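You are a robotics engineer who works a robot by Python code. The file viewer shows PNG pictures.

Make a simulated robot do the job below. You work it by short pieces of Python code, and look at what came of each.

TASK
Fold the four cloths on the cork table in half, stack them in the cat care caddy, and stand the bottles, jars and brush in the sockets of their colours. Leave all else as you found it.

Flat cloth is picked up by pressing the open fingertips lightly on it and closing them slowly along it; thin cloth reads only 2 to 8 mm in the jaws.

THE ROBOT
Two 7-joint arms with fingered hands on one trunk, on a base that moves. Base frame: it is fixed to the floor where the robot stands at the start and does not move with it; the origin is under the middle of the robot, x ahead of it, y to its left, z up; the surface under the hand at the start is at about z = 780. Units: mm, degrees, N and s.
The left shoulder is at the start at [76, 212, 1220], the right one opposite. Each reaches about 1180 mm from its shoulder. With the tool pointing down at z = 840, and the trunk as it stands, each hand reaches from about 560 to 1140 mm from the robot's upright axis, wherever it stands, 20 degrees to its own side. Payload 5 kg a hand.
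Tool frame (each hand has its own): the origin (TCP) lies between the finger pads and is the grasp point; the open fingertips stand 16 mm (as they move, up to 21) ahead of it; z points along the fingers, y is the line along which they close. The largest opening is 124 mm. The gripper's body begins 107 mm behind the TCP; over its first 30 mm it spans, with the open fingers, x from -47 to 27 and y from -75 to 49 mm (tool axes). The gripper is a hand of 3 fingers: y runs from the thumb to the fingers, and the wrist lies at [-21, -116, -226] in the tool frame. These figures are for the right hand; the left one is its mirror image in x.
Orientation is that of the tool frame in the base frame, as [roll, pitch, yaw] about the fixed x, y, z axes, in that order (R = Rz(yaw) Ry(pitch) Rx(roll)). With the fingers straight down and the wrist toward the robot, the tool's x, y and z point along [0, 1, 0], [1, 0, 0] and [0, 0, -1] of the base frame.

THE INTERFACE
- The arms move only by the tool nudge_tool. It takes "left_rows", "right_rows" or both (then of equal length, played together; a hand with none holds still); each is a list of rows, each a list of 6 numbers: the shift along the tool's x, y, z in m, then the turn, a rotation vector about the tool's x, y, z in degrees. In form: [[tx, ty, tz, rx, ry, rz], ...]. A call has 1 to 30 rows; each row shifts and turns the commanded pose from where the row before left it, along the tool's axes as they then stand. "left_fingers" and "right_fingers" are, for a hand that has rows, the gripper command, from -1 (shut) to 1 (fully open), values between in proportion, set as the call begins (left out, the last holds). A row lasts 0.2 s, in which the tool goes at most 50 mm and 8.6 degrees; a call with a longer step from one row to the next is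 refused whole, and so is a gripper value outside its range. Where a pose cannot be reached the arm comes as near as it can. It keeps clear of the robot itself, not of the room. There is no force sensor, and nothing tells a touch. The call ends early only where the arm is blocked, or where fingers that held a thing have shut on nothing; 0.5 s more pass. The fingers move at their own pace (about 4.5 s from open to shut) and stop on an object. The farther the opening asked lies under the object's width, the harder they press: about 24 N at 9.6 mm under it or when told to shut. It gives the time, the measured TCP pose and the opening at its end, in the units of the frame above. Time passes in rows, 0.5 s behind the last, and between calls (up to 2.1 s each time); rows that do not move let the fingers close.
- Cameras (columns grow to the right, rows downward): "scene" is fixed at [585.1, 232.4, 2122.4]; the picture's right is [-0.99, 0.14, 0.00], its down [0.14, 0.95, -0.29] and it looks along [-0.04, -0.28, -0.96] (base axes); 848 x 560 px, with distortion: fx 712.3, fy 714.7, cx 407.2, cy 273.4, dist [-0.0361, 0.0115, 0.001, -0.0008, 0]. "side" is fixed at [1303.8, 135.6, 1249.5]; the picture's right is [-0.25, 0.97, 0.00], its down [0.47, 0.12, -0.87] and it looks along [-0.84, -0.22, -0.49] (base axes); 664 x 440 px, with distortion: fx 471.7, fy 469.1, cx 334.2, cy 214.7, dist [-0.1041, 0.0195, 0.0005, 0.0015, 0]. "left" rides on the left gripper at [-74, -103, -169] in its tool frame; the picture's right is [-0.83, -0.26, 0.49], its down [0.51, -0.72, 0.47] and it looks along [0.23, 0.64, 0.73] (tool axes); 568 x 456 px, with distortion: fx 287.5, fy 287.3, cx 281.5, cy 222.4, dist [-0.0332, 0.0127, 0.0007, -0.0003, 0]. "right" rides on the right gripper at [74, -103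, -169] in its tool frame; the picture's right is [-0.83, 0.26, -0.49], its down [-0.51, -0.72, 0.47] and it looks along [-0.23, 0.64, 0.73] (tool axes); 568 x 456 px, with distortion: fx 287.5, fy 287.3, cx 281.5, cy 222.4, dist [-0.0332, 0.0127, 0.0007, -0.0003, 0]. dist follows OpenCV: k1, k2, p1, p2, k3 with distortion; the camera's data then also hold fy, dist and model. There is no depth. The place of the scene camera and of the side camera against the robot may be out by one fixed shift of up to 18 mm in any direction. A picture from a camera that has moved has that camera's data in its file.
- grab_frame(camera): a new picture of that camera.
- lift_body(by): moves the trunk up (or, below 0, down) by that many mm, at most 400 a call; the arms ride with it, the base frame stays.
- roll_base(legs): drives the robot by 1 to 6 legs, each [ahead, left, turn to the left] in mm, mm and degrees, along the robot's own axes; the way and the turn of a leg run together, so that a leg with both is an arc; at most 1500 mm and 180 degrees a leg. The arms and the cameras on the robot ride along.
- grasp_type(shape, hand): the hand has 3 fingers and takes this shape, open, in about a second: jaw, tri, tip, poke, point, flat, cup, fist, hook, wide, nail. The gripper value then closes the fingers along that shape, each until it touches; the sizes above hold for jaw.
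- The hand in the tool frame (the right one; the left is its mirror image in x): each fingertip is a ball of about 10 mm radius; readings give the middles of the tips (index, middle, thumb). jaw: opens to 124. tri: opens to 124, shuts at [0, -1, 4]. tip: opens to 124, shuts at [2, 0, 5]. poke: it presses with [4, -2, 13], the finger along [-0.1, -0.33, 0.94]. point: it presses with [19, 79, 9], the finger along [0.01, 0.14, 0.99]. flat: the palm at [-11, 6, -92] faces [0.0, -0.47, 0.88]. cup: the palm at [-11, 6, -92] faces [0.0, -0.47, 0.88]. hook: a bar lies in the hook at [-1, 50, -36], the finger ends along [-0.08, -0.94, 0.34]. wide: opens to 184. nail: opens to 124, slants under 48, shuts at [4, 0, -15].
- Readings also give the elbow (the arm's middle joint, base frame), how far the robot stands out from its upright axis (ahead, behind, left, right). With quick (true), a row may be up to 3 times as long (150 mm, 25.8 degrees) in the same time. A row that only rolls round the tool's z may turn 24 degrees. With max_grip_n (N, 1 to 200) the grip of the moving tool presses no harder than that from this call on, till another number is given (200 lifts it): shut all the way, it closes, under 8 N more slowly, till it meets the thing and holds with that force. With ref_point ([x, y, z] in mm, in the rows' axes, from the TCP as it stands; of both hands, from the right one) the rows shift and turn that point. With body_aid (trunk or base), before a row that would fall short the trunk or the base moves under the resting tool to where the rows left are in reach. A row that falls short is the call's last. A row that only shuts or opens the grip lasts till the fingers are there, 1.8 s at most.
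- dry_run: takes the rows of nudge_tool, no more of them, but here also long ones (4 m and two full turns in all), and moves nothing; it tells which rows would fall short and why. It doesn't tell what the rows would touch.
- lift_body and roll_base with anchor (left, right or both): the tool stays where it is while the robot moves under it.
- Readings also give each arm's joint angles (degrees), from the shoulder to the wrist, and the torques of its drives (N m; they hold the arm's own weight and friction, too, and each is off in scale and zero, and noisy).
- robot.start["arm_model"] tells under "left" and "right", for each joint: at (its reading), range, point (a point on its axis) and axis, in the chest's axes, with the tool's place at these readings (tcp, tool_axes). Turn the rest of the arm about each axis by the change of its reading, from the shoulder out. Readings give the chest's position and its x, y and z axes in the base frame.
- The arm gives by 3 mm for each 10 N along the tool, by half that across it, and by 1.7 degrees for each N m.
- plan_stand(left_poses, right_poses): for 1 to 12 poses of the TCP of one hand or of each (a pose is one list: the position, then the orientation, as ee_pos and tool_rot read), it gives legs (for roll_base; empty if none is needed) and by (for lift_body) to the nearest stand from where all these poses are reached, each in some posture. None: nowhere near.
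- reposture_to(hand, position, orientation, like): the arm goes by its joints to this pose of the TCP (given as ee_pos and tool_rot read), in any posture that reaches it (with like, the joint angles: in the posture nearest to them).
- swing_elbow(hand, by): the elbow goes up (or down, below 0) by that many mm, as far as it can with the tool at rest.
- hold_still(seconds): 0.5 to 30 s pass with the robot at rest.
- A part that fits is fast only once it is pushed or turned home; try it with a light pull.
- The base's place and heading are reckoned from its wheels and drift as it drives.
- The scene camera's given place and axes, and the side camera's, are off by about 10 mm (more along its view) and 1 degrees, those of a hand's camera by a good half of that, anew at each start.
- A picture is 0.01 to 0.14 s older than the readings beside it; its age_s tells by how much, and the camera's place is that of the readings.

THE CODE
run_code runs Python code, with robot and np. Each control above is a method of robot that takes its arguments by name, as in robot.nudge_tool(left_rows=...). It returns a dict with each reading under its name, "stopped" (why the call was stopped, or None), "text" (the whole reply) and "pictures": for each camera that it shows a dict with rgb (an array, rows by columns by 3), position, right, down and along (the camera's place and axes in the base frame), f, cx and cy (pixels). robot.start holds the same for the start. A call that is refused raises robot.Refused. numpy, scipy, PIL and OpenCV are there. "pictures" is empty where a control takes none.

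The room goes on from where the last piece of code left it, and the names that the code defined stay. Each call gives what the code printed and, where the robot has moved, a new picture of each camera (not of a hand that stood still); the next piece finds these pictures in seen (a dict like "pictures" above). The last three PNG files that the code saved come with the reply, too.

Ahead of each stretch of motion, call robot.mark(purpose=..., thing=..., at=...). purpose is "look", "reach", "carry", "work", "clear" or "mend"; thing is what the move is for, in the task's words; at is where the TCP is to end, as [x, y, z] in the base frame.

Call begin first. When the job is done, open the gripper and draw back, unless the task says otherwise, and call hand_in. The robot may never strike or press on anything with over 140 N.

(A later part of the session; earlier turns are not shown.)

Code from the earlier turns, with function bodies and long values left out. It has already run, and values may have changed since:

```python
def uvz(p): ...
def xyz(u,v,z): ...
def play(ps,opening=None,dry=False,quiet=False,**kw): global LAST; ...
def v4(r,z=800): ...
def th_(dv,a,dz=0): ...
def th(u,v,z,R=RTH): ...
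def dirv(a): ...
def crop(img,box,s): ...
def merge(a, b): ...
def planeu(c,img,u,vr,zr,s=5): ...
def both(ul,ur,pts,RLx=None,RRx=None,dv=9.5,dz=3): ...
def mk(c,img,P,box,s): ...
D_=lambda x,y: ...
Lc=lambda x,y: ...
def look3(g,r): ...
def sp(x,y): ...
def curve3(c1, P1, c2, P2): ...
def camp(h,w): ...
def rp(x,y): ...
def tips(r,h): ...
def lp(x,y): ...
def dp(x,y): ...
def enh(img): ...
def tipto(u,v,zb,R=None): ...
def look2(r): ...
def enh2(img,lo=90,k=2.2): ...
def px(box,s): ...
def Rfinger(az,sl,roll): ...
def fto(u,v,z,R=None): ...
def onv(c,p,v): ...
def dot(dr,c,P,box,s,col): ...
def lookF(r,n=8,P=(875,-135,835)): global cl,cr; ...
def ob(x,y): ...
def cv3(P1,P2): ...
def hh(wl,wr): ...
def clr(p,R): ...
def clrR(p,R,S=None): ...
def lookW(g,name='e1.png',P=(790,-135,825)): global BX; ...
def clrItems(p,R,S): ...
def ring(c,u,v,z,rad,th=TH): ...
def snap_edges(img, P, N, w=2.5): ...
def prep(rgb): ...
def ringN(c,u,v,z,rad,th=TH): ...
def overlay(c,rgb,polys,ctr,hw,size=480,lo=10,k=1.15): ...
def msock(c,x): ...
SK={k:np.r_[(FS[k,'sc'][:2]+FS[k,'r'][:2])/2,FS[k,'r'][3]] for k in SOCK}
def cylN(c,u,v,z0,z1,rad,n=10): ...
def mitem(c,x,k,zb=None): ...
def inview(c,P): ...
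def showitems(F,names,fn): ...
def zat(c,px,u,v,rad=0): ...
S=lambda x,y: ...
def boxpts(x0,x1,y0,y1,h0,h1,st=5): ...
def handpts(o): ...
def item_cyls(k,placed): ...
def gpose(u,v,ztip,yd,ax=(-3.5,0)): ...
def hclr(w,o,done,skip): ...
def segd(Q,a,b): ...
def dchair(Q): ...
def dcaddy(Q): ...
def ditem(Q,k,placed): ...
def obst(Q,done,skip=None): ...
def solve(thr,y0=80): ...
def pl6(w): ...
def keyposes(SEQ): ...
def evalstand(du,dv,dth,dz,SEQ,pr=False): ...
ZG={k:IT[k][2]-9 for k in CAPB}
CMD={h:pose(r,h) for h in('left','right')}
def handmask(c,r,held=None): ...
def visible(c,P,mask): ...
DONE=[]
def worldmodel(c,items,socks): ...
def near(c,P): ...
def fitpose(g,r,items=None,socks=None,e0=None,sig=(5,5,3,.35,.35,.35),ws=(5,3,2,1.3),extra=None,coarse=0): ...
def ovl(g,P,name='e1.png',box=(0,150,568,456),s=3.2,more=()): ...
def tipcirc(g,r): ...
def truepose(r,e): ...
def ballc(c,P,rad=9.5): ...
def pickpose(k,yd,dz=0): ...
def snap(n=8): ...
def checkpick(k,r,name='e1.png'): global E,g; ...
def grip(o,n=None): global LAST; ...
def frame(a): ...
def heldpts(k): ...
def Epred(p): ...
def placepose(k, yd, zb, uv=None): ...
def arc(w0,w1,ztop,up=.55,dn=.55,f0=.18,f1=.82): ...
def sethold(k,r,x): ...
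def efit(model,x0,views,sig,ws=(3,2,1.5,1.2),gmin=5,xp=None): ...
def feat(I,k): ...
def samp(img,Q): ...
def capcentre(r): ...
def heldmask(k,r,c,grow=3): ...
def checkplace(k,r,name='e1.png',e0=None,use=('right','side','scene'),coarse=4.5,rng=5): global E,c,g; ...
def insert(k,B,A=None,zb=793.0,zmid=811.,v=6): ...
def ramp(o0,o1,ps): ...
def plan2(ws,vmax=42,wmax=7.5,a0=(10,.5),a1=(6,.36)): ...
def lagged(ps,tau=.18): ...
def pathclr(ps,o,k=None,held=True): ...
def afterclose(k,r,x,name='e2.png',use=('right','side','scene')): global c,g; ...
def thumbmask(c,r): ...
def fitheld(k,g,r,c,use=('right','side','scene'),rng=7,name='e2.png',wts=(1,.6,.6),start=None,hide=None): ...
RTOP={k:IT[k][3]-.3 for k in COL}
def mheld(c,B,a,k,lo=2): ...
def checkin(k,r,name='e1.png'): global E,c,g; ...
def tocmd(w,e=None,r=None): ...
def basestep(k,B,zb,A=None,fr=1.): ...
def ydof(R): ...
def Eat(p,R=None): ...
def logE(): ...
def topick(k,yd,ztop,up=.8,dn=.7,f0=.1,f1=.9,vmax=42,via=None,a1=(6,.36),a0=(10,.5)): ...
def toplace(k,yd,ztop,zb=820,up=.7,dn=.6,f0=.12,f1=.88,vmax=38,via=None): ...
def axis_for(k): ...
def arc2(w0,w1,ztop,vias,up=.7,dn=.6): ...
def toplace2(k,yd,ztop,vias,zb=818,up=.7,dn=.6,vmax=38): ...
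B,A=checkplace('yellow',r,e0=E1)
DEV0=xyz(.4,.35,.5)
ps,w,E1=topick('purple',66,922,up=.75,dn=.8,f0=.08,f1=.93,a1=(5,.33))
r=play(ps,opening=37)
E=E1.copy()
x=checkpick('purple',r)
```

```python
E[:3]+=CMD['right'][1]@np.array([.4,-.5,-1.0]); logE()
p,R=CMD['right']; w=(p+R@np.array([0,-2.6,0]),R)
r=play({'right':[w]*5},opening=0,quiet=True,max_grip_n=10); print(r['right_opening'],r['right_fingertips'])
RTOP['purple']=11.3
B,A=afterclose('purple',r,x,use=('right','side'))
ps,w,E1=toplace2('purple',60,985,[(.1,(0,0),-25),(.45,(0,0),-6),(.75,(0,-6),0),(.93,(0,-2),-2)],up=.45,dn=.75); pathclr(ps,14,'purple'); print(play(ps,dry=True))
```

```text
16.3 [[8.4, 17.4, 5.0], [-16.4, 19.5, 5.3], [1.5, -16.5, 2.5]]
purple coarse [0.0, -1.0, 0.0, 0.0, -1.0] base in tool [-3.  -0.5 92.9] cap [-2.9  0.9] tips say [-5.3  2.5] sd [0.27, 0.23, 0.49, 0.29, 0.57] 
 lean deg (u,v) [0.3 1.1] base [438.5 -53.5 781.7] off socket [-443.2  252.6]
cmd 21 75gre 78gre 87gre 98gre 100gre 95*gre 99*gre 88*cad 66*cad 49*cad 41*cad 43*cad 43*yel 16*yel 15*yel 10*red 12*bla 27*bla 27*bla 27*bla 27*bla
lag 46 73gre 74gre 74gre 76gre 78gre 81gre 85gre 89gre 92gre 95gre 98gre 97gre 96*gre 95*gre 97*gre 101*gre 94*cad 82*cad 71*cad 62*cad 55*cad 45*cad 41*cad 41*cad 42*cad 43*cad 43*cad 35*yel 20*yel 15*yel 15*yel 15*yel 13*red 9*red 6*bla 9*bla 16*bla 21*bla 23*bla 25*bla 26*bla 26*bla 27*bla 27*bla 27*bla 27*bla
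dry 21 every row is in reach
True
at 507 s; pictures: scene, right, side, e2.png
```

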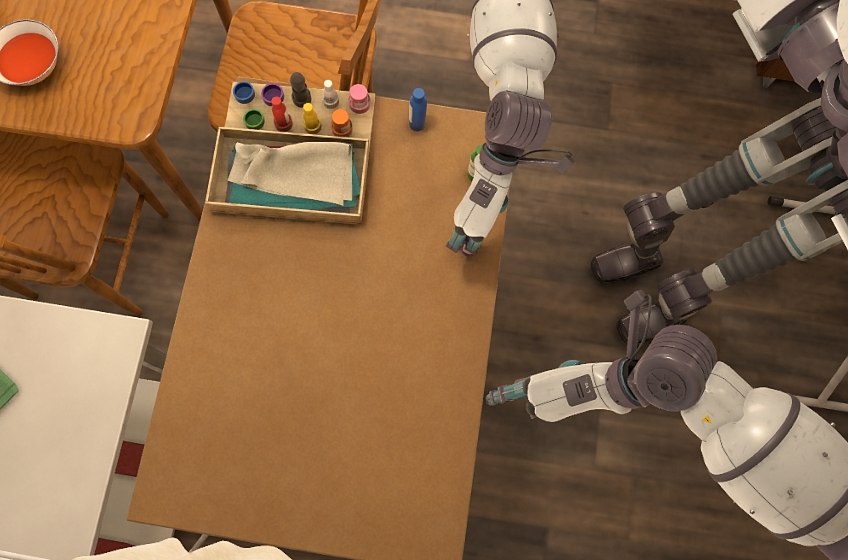

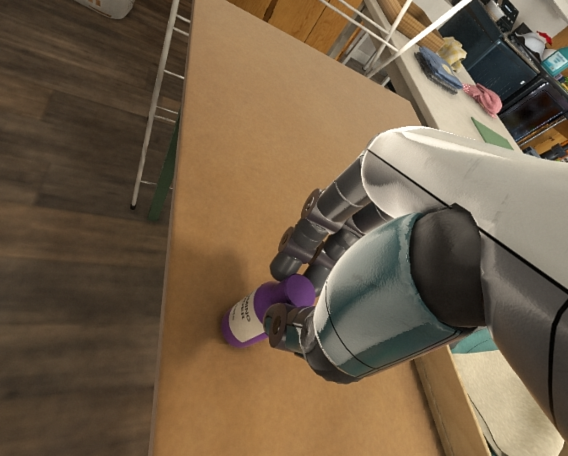

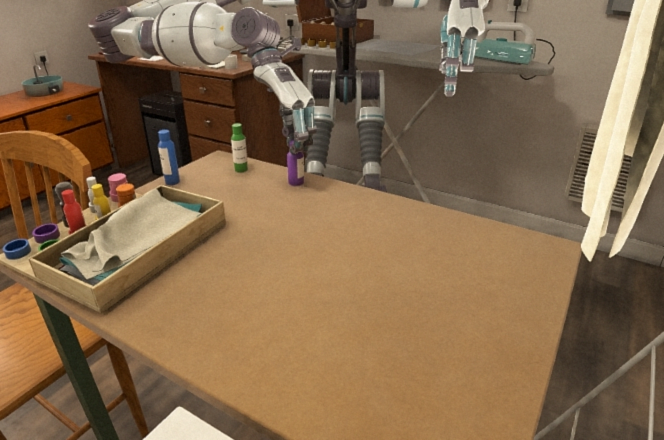

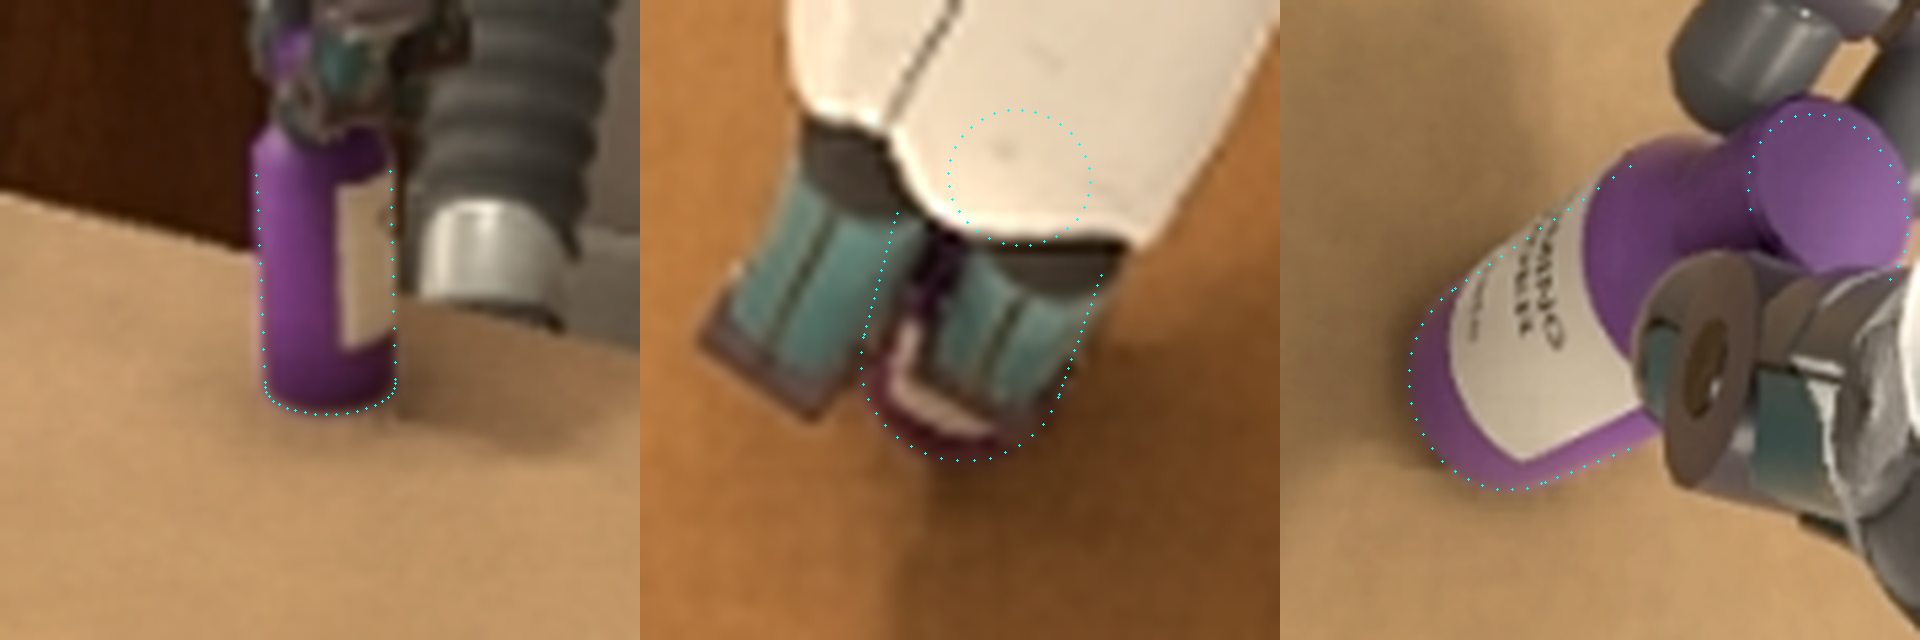

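```python
print(uvz(CMD['right'][0]).round(1), {k:SK[k].round(1).tolist() for k in SK})
for zt,vias,up,dn in [(1008,[(.12,(0,0),-35),(.45,(0,0),-6),(.75,(0,-4),0),(.95,(0,-1),-3)],.45,.82),(1012,[(.12,(0,0),-40),(.45,(0,0),-8),(.75,(0,0),0),(.96,(0,0),-4)],.4,.8)]:
    ps,w,E1=toplace2('purple',60,zt,vias,up=up,dn=dn)
    print(zt,uvz(w[0]).round(1)); pathclr(ps,14,'purple'); play(ps,dry=True)
print(np.array([uvz(p) for p,R in ps['right']]).round(0))
```

```text
[427.  -51.8 877.2] {'pink': [703.6, -320.1, 18.9], 'white': [763.0, -315.5, 13.3], 'black': [822.3, -310.7, 15.9], 'purple': [881.7, -306.1, 18.8], 'blue': [941.1, -301.2, 17.8], 'orange': [728.6, -258.0, 17.9], 'yellow': [788.0, -253.5, 14.4], 'red': [847.4, -248.8, 14.9], 'green': [906.8, -244.2, 16.9]}
1008 [ 875.8 -302.6  915.3]
cmd 22 75gre 78gre 87gre 103gre 106*gre 97*gre 99*gre 106*cad 88*cad 74*cad 64*cad 65*cad 64*yel 41*yel 38*yel 25*red 25*red 34*bla 27*bla 27*bla 27*bla 27*bla
lag 48 73gre 74gre 74gre 76gre 78gre 81gre 85gre 92gre 96gre 100gre 103gre 102*gre 98*gre 96*gre 97*gre 100*gre 106*gre 101*cad 92*cad 84*cad 79*cad 70*cad 65*cad 64*cad 65*cad 65*cad 66*cad 58*yel 46*yel 39*yel 38*yel 38*yel 29*red 24*red 21*red 23*red 24*bla 20*bla 22*bla 24*bla 25*bla 26*bla 27*bla 27*bla 27*bla 27*bla 27*bla 27*bla
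dry 22 every row is in reach
1012 [ 875.8 -302.6  915.3]
cmd 22 75gre 78gre 87gre 101gre 105gre 97*gre 99*gre 105*cad 88*cad 74*cad 66*cad 69*cad 65*yel 44*yel 43*yel 28*red 28*red 35*bla 27*bla 27*bla 27*bla 27*bla
lag 48 73gre 74gre 74gre 76gre 78gre 81gre 85gre 91gre 95gre 99gre 102gre 101*gre 97*gre 96*gre 97*gre 101*gre 107*gre 100*cad 92*cad 85*cad 79*cad 71*cad 66*cad 66*cad 68*cad 69*cad 70*cad 59*yel 48*yel 42*yel 42*yel 39*red 30*red 26*red 24*red 25*red 26*bla 21*bla 22*bla 24*bla 26*bla 26*bla 27*bla 27*bla 27*bla 27*bla 27*bla 27*bla
dry 22 every row is in reach
[[ 427.  -52.  885.]
 [ 427.  -52.  897.]
 [ 427.  -52.  915.]
 [ 430.  -53.  940.]
 [ 457.  -69.  961.]
 [ 487.  -86.  974.]
 [ 519. -103.  985.]
 [ 552. -121.  992.]
 [ 583. -139.  998.]
 [ 616. -158. 1003.]
 [ 648. -176. 1006.]
 [ 682. -194. 1009.]
 [ 714. -212. 1011.]
 [ 747. -231. 1012.]
 [ 780. -249. 1012.]
 [ 812. -267. 1011.]
 [ 845. -286. 1009.]
 [ 874. -302.  997.]
 [ 876. -303.  959.]
 [ 876. -303.  937.]
 [ 876. -303.  923.]
 [ 876. -303.  915.]]
at 507 s; pictures: scene, side
```

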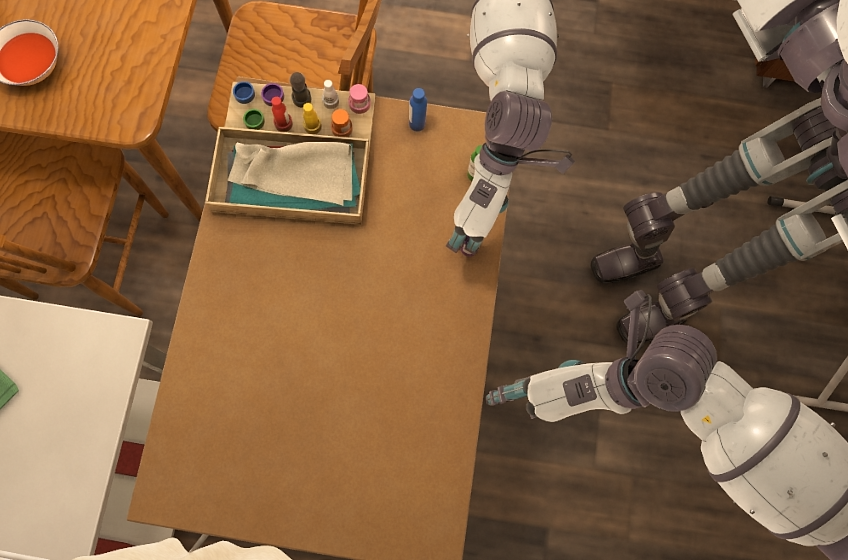

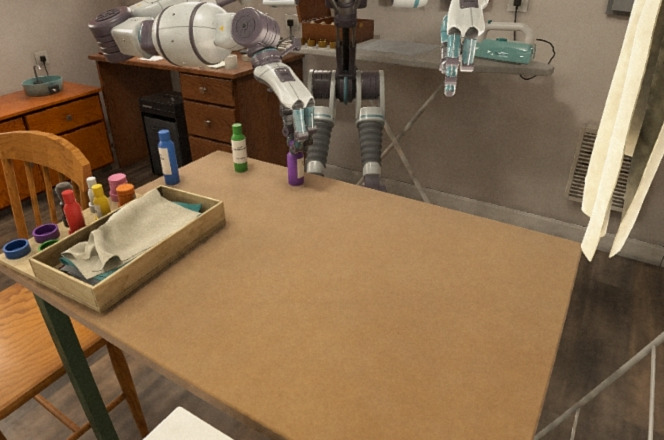

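```python
k='purple'
robot.mark(purpose='carry',thing='purple bottle',at=[float(a) for a in w[0]])
r=play(ps)
B,A=checkplace(k,r,e0=E1); logE()
```

```text
t 511.7 stopped None base [-215.3, -210.4, 11.4] chest [-159.1, -200.1, 1234.2]
  left [ 300.7  242.4 1021.2] dev [-0.6 -0.3  0.2] [0. 0. 0.] open 0.0 q [122, 68, -91, 131, 60, -73, 65] elb [-196.  436. 1238.]
  right [ 876.8 -301.2  917.1] dev [1.  1.4 1.8] [-0.2 -0.1  0.2] open 16.0 q [94, 57, -59, 65, 94, -60, -33] elb [ 443. -625. 1123.]
true-told [ 1.9 -3.5 -3.8] rot [-0.36, 0.25, -0.19] sd [0.51, 0.59, 0.8] edges 126 / 130 mad 0.10 [] ['purple', 'green', 'blue']
purple coarse [-1.0, 0.0, 0.0, 0.0, 1.0] base in tool [-3.9 -0.2 93.2] cap [-3.2  2.2] tips say [-3.6  1.2] sd [0.21, 0.2, 0.39, 0.23, 0.27] 
 lean deg (u,v) [-0.3  0.6] base [ 883.  -305.2  820.1] off socket [1.3 0.9]
at 512 s; pictures: scene, right, side, e3.png, e1.png
```

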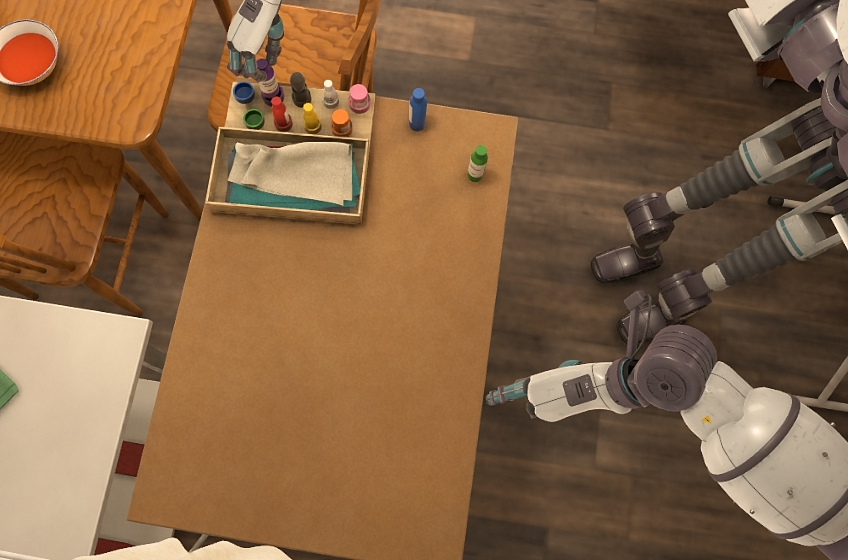

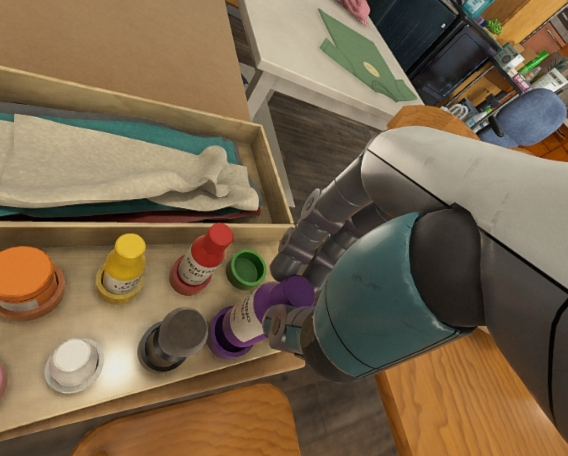

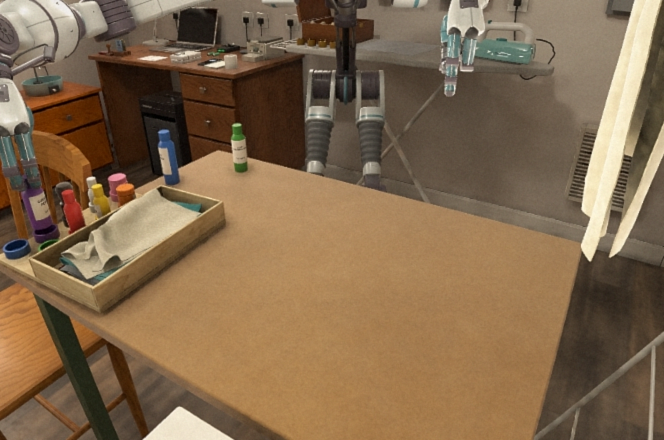

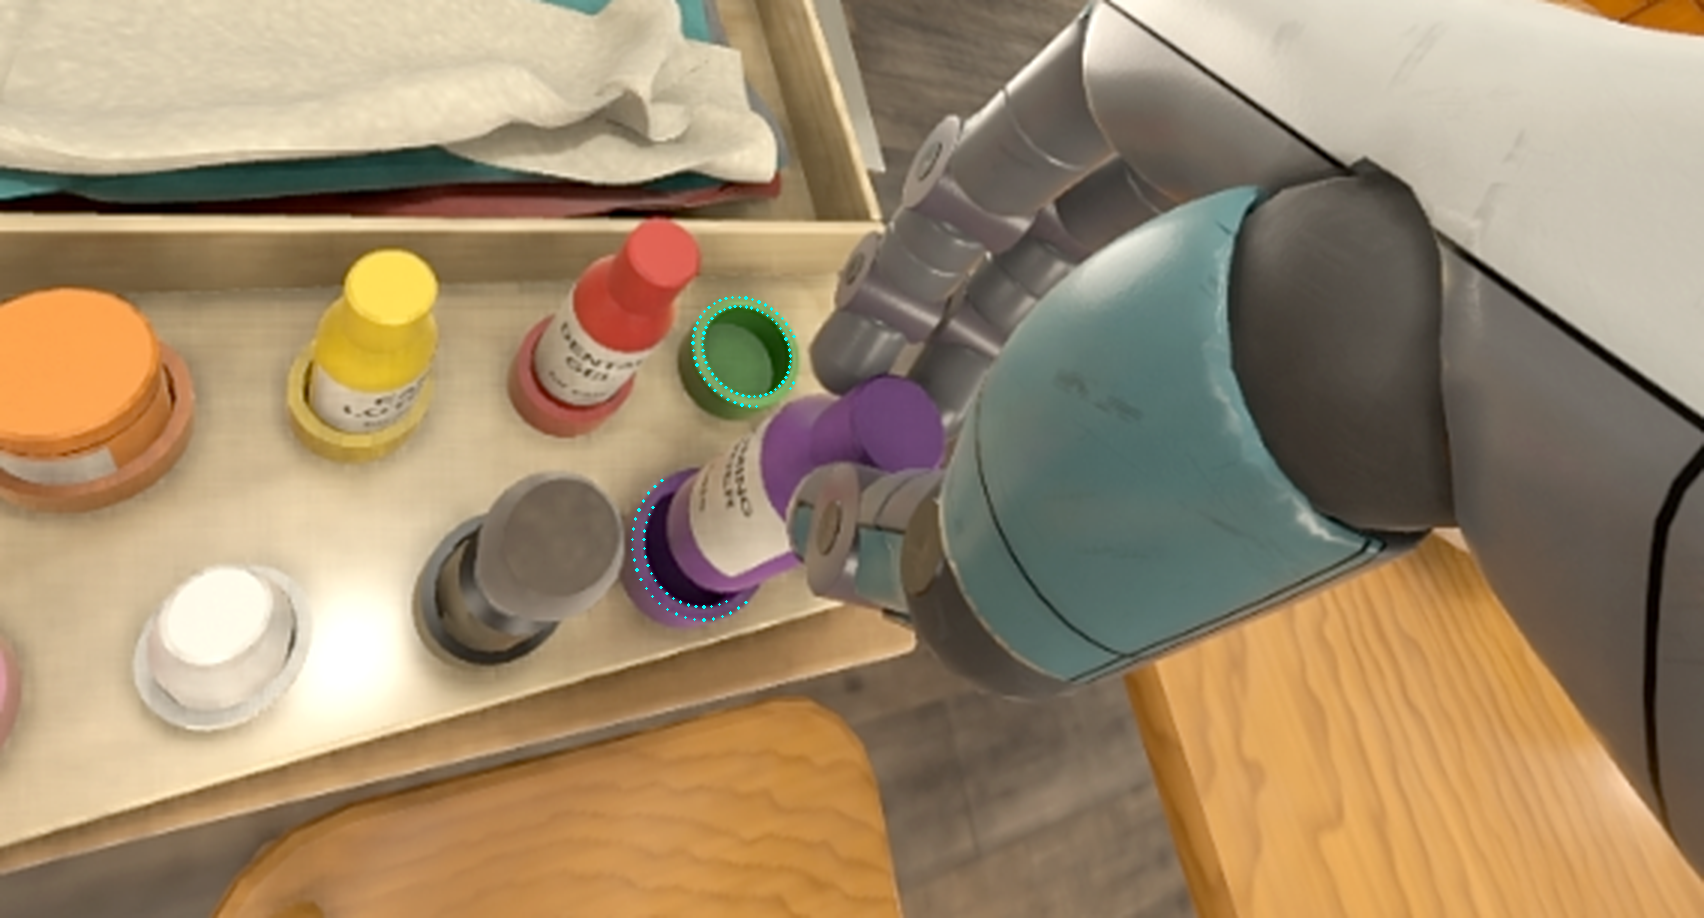

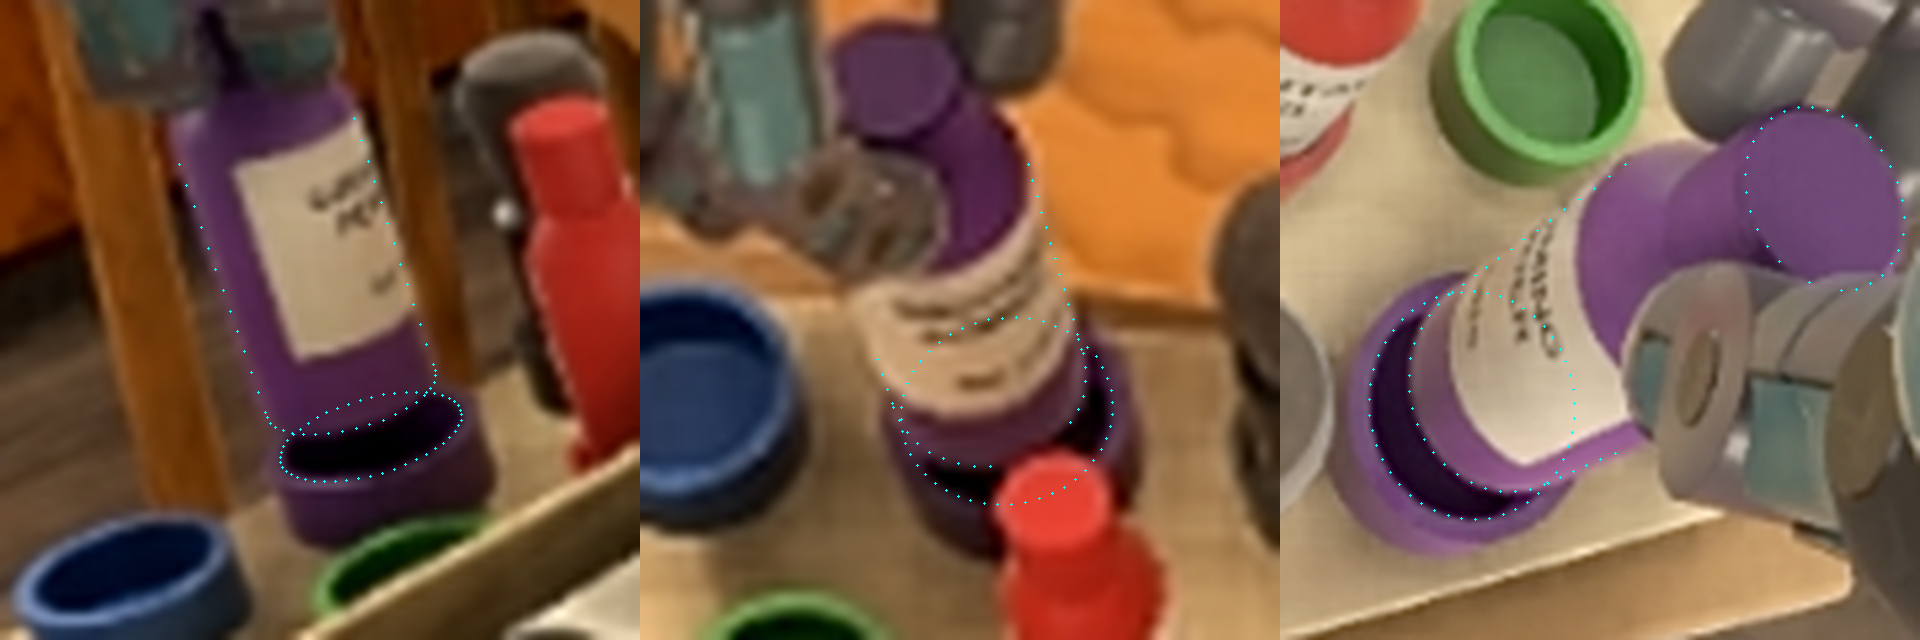

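```python
ps=insert(k,B,A=A,zb=793,zmid=811.5)
print(DEV0, np.array([uvz(p-CMD['right'][0]) for p,R in ps['right']]).round(1))
robot.mark(purpose='carry',thing='purple bottle',at=[float(a) for a in ps['right'][-1][0]])
r=play(ps,quiet=True); checkin(k,r)
```

```text
[0.5 0.2 0.5] [[ -0.4  -1.1  -3.3]
 [ -0.4  -1.1  -7.6]
 [ -0.4  -1.1 -12.3]
 [ -0.4  -1.1 -16.9]
 [ -0.4  -1.1 -21.5]
 [ -0.4  -1.1 -26.1]]
base by hand pose [ 882.3 -306.   793.7] [0.6 0.1] dev [1.6 1.  1.7] [[8.4, 17.4, 5.0], [-14.9, 17.9, 5.0], [0.0, -18.6, 3.4]] [36.03, 14.56, 15.33, 7.22, 0.85, 1.04, 0.23]
at 513 s; pictures: scene, right, side, e1.png
```

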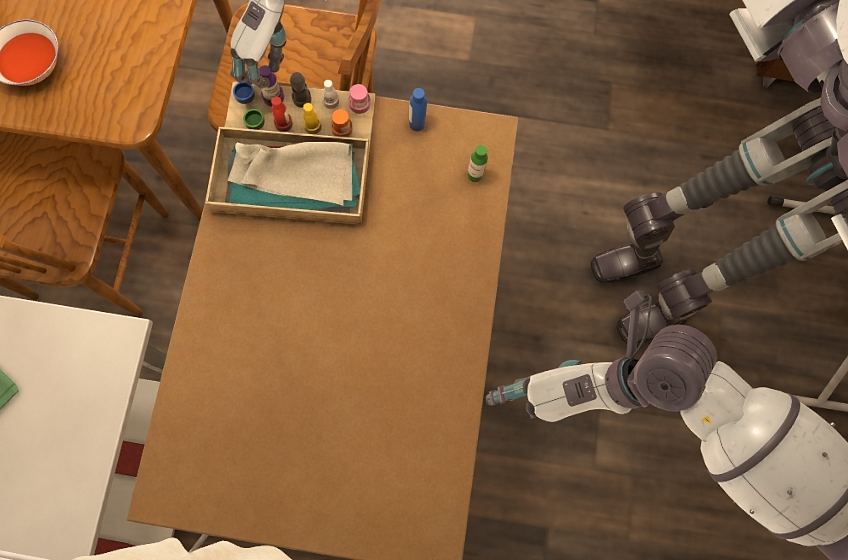

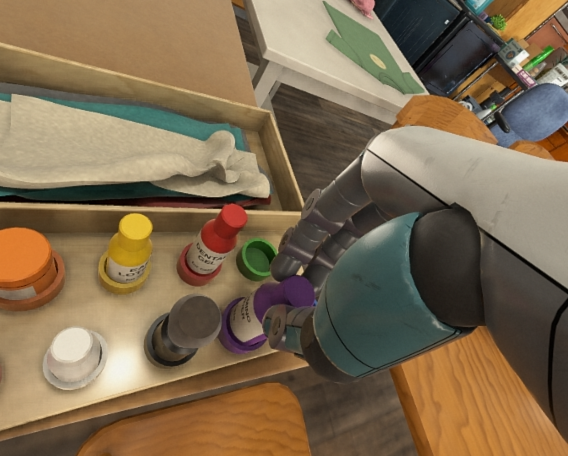

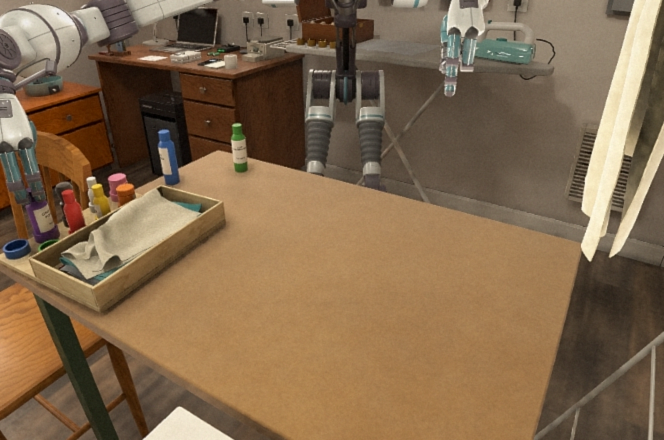

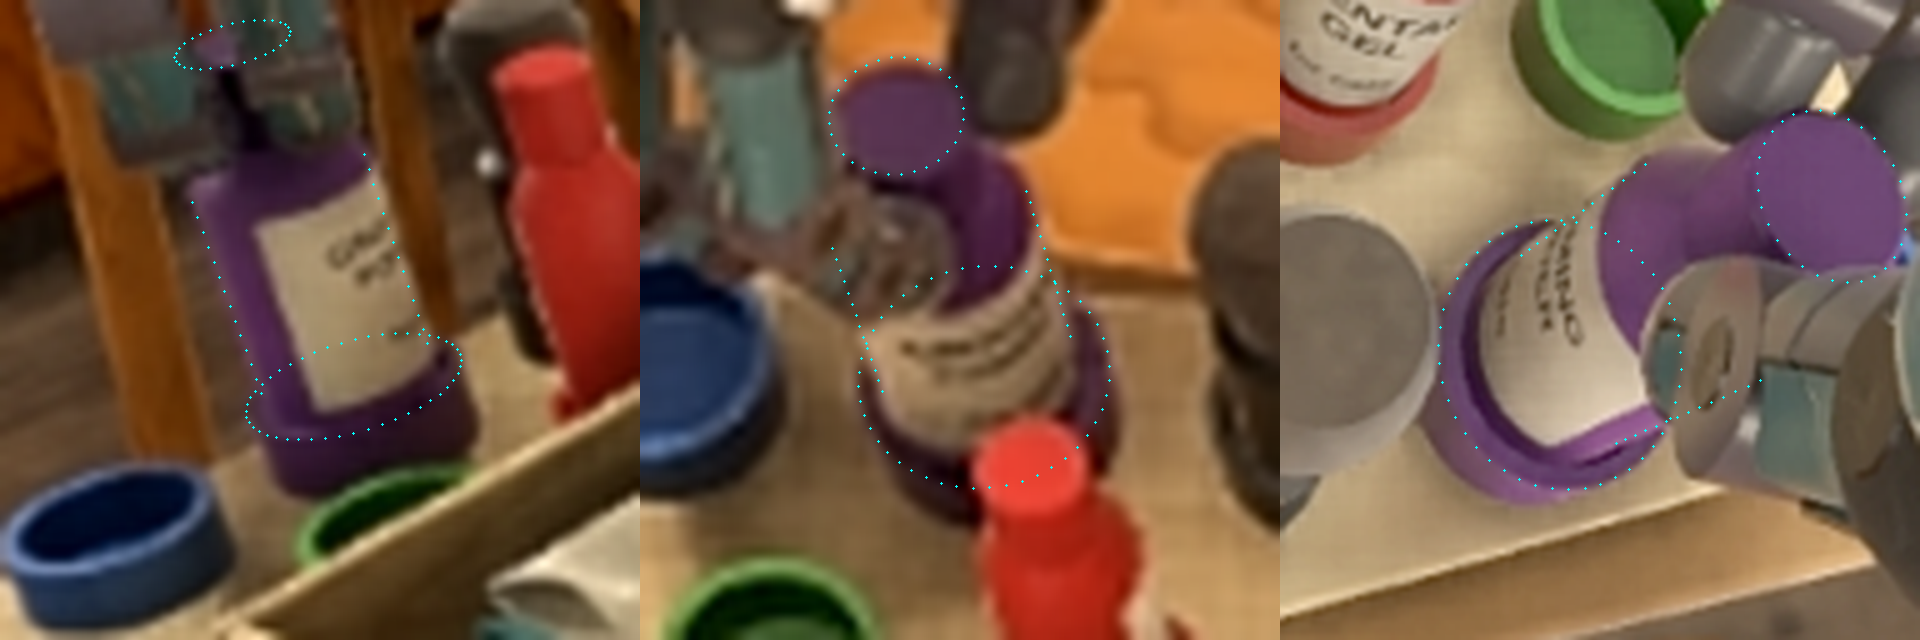

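```python
if 'purple' not in DONE: DONE.append('purple')
print(ZG)
ps,w,E1=topick('green',56,965,up=.75,dn=.8,f0=.08,f1=.93,a1=(5,.33))
pathclr(ps,(28,37),held=False); play(ps,dry=True)
print(np.array([uvz(p) for p,R in ps['right']]).round(0))
```

```text
{'green': np.float64(886.1246553439854), 'red': np.float64(866.5120751720549), 'purple': np.float64(871.0953816551763), 'yellow': np.float64(851.117937996144), 'white': np.float64(841.8173954432432), 'blue': np.float64(895.6887650626591), 'pink': 822, 'orange': 824, 'black': 817.5}
cmd 19 2pur 6pur 27pur 50pur 59pur 63red 72cha 84yel 59blu 45blu 46blu 68blu 60gre 50gre 30gre 12gre 8gre 8gre 7gre
lag 42 1pur 3pur 4pur 5pur 7pur 13pur 22pur 33pur 41pur 46pur 52pur 58red 60red 65red 70cha 75cha 79yel 80blu 66blu 54blu 47blu 44blu 44blu 49blu 60blu 75blu 66gre 55gre 48gre 40gre 33gre 24gre 17gre 12gre 9gre 8gre 8gre 8gre 8gre 8gre 8gre 8gre
dry 19 every row is in reach
[[ 875. -304.  899.]
 [ 875. -304.  914.]
 [ 875. -304.  936.]
 [ 858. -300.  961.]
 [ 818. -291.  965.]
 [ 778. -282.  965.]
 [ 737. -273.  965.]
 [ 696. -264.  965.]
 [ 655. -254.  965.]
 [ 614. -245.  965.]
 [ 574. -236.  965.]
 [ 533. -227.  965.]
 [ 492. -218.  965.]
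 [ 452. -209.  962.]
 [ 437. -206.  940.]
 [ 437. -206.  920.]
 [ 437. -206.  907.]
 [ 437. -206.  898.]
 [ 437. -206.  892.]]
at 513 s; pictures: scene, side
```

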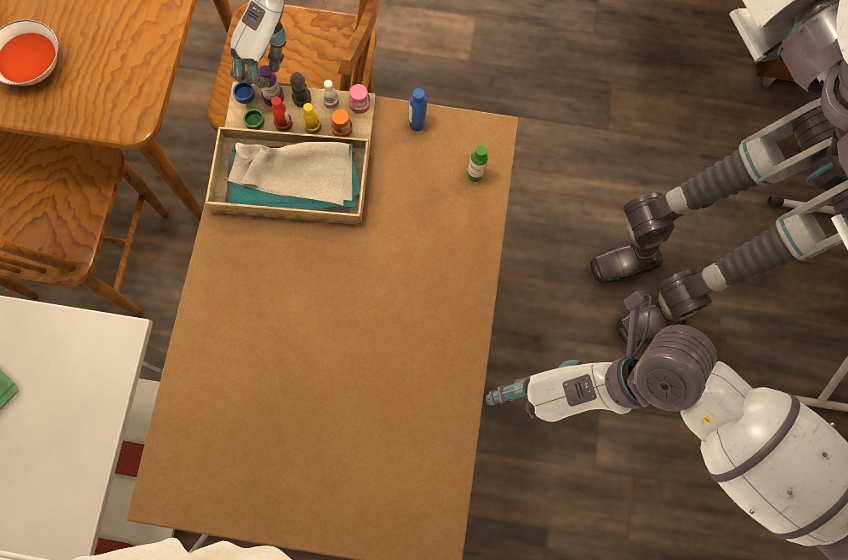

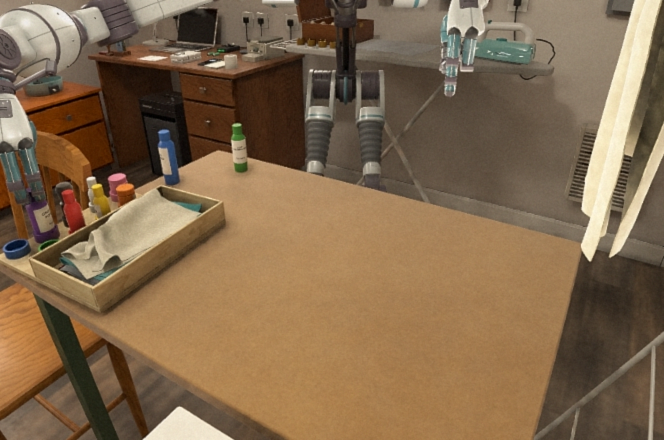

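```python
cl=hclr(truepose(r,E),30,DONE,'purple'); print(cl)
assert cl[0]>6
robot.mark(purpose='clear',thing='purple bottle',at=[float(a) for a in ps['right'][2][0]])
grip(28)
k='green'
robot.mark(purpose='reach',thing='green bottle',at=[float(a) for a in w[0]])
r=play(ps,opening=37); E=E1.copy(); x=checkpick(k,r); logE()
```

```text
(np.float64(20.235114482018954), 'black')
t 514.6 None opening 25.8 [[9.0, 23.4, 5.0], [-15.3, 23.2, 4.5], [-0.3, -23.6, 4.5]] dev [0.5 0.5 1.8]
t 518.8 stopped None base [-215.3, -210.4, 11.4] chest [-159.1, -200.2, 1234.7]
  left [ 300.8  242.4 1021.2] dev [-0.5 -0.3  0.2] [0. 0. 0.] open 0.0 q [122, 68, -91, 131, 60, -73, 65] elb [-196.  436. 1238.]
  right [ 437.4 -203.6  893. ] dev [0.6 2.1 0.8] [0.  0.  0.2] open 34.6 q [80, 75, -66, 138, 51, -58, 41] elb [ 354. -753. 1142.]
true-told [ 8.6 -1.8 -3. ] rot [-0.1, 0.05, -0.21] sd [0.33, 0.12, 0.43] edges 108 / 119 mad 0.27 ['green', 'blue'] ['green', 'blue']
green seen at [ 448.  -208.5] model [ 448.  -208.5] sd [0.2 0.1] axis in tool [-3.4 -1.5  3.9] want [-3.4  0.7] 4.5 tilt [-0.001, 0.001]
at 519 s; pictures: scene, right, side, e1.png
```

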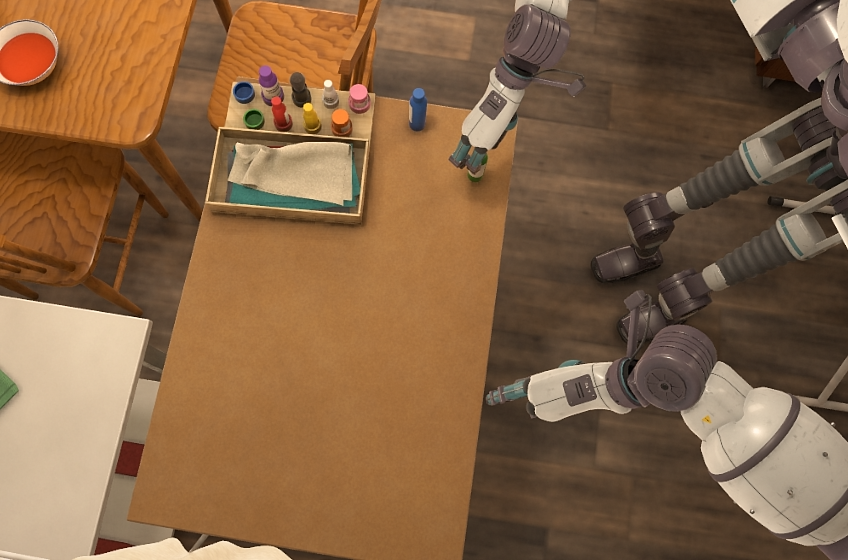

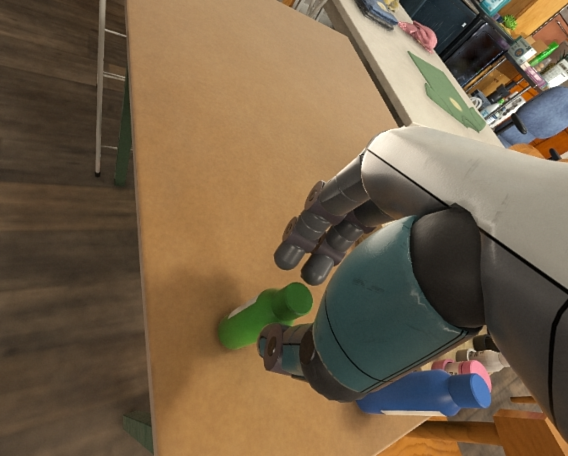

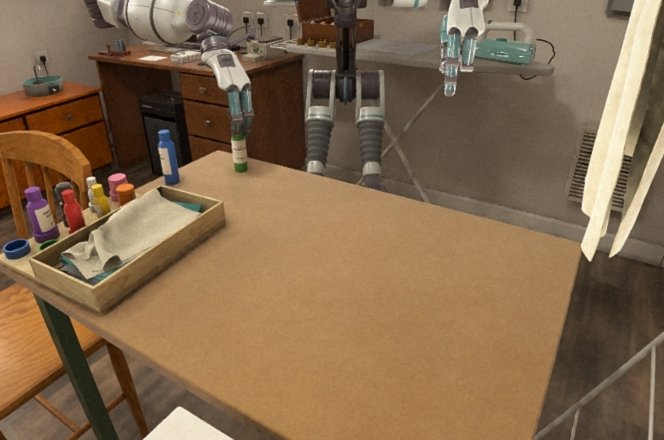

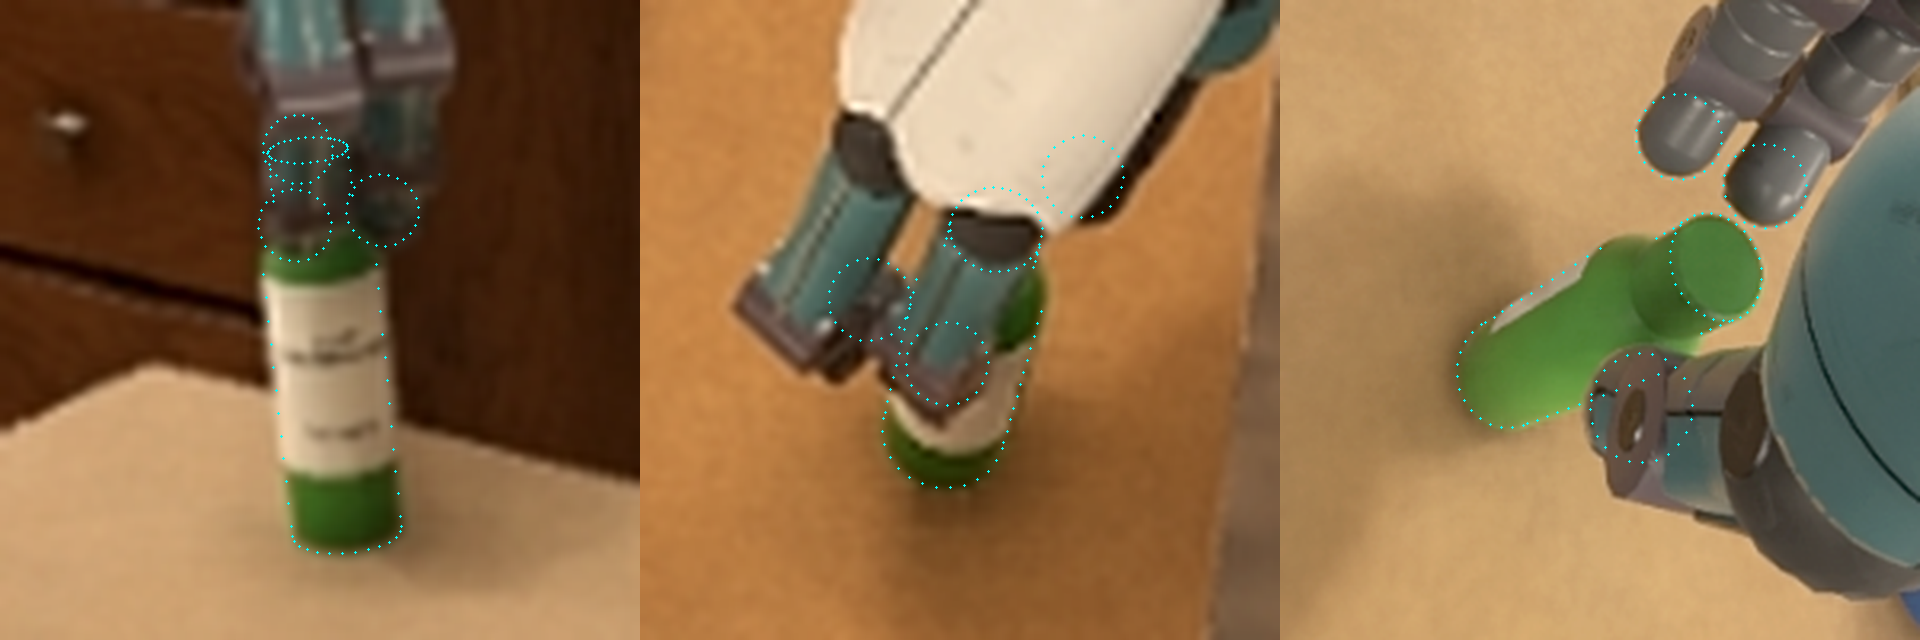

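```python
p,R=CMD['right']; sh=(p+R@np.array([0,-1.8,0.]),R)
robot.mark(purpose='reach',thing='green bottle',at=[float(a) for a in sh[0]])
r=play({'right':[sh]*5},opening=0,max_grip_n=10)
print(r['right_fingertips'])
B,A=afterclose(k,r,x)
```

```text
t 520.2 stopped None base [-215.3, -210.3, 11.4] chest [-159.1, -200.2, 1234.7]
  left [ 300.8  242.4 1021.1] dev [-0.5 -0.3  0.1] [0. 0. 0.] open 0.0 q [122, 68, -91, 131, 60, -73, 65] elb [-196.  436. 1238.]
  right [ 436.8 -205.8  893.3] dev [1.  1.4 1.1] [0.  0.  0.2] open 12.9 q [80, 76, -66, 138, 51, -58, 41] elb [ 352. -755. 1144.]
[[8.1, 14.8, 4.6], [-16.5, 15.6, 5.4], [-0.2, -16.9, 3.5]]
green coarse [0.0, -1.0, 0.0, 0.0, -1.0] base in tool [ -2.3  -0.4 109. ] cap [-3.   0.8] tips say [-4.7  1.2] sd [0.26, 0.24, 0.45, 0.26, 0.33] 
 lean deg (u,v) [0.7 0.3] base [ 447.  -209.1  781.3] off socket [-459.8   35.1]
at 520 s; pictures: scene, right, side, e2.png
```

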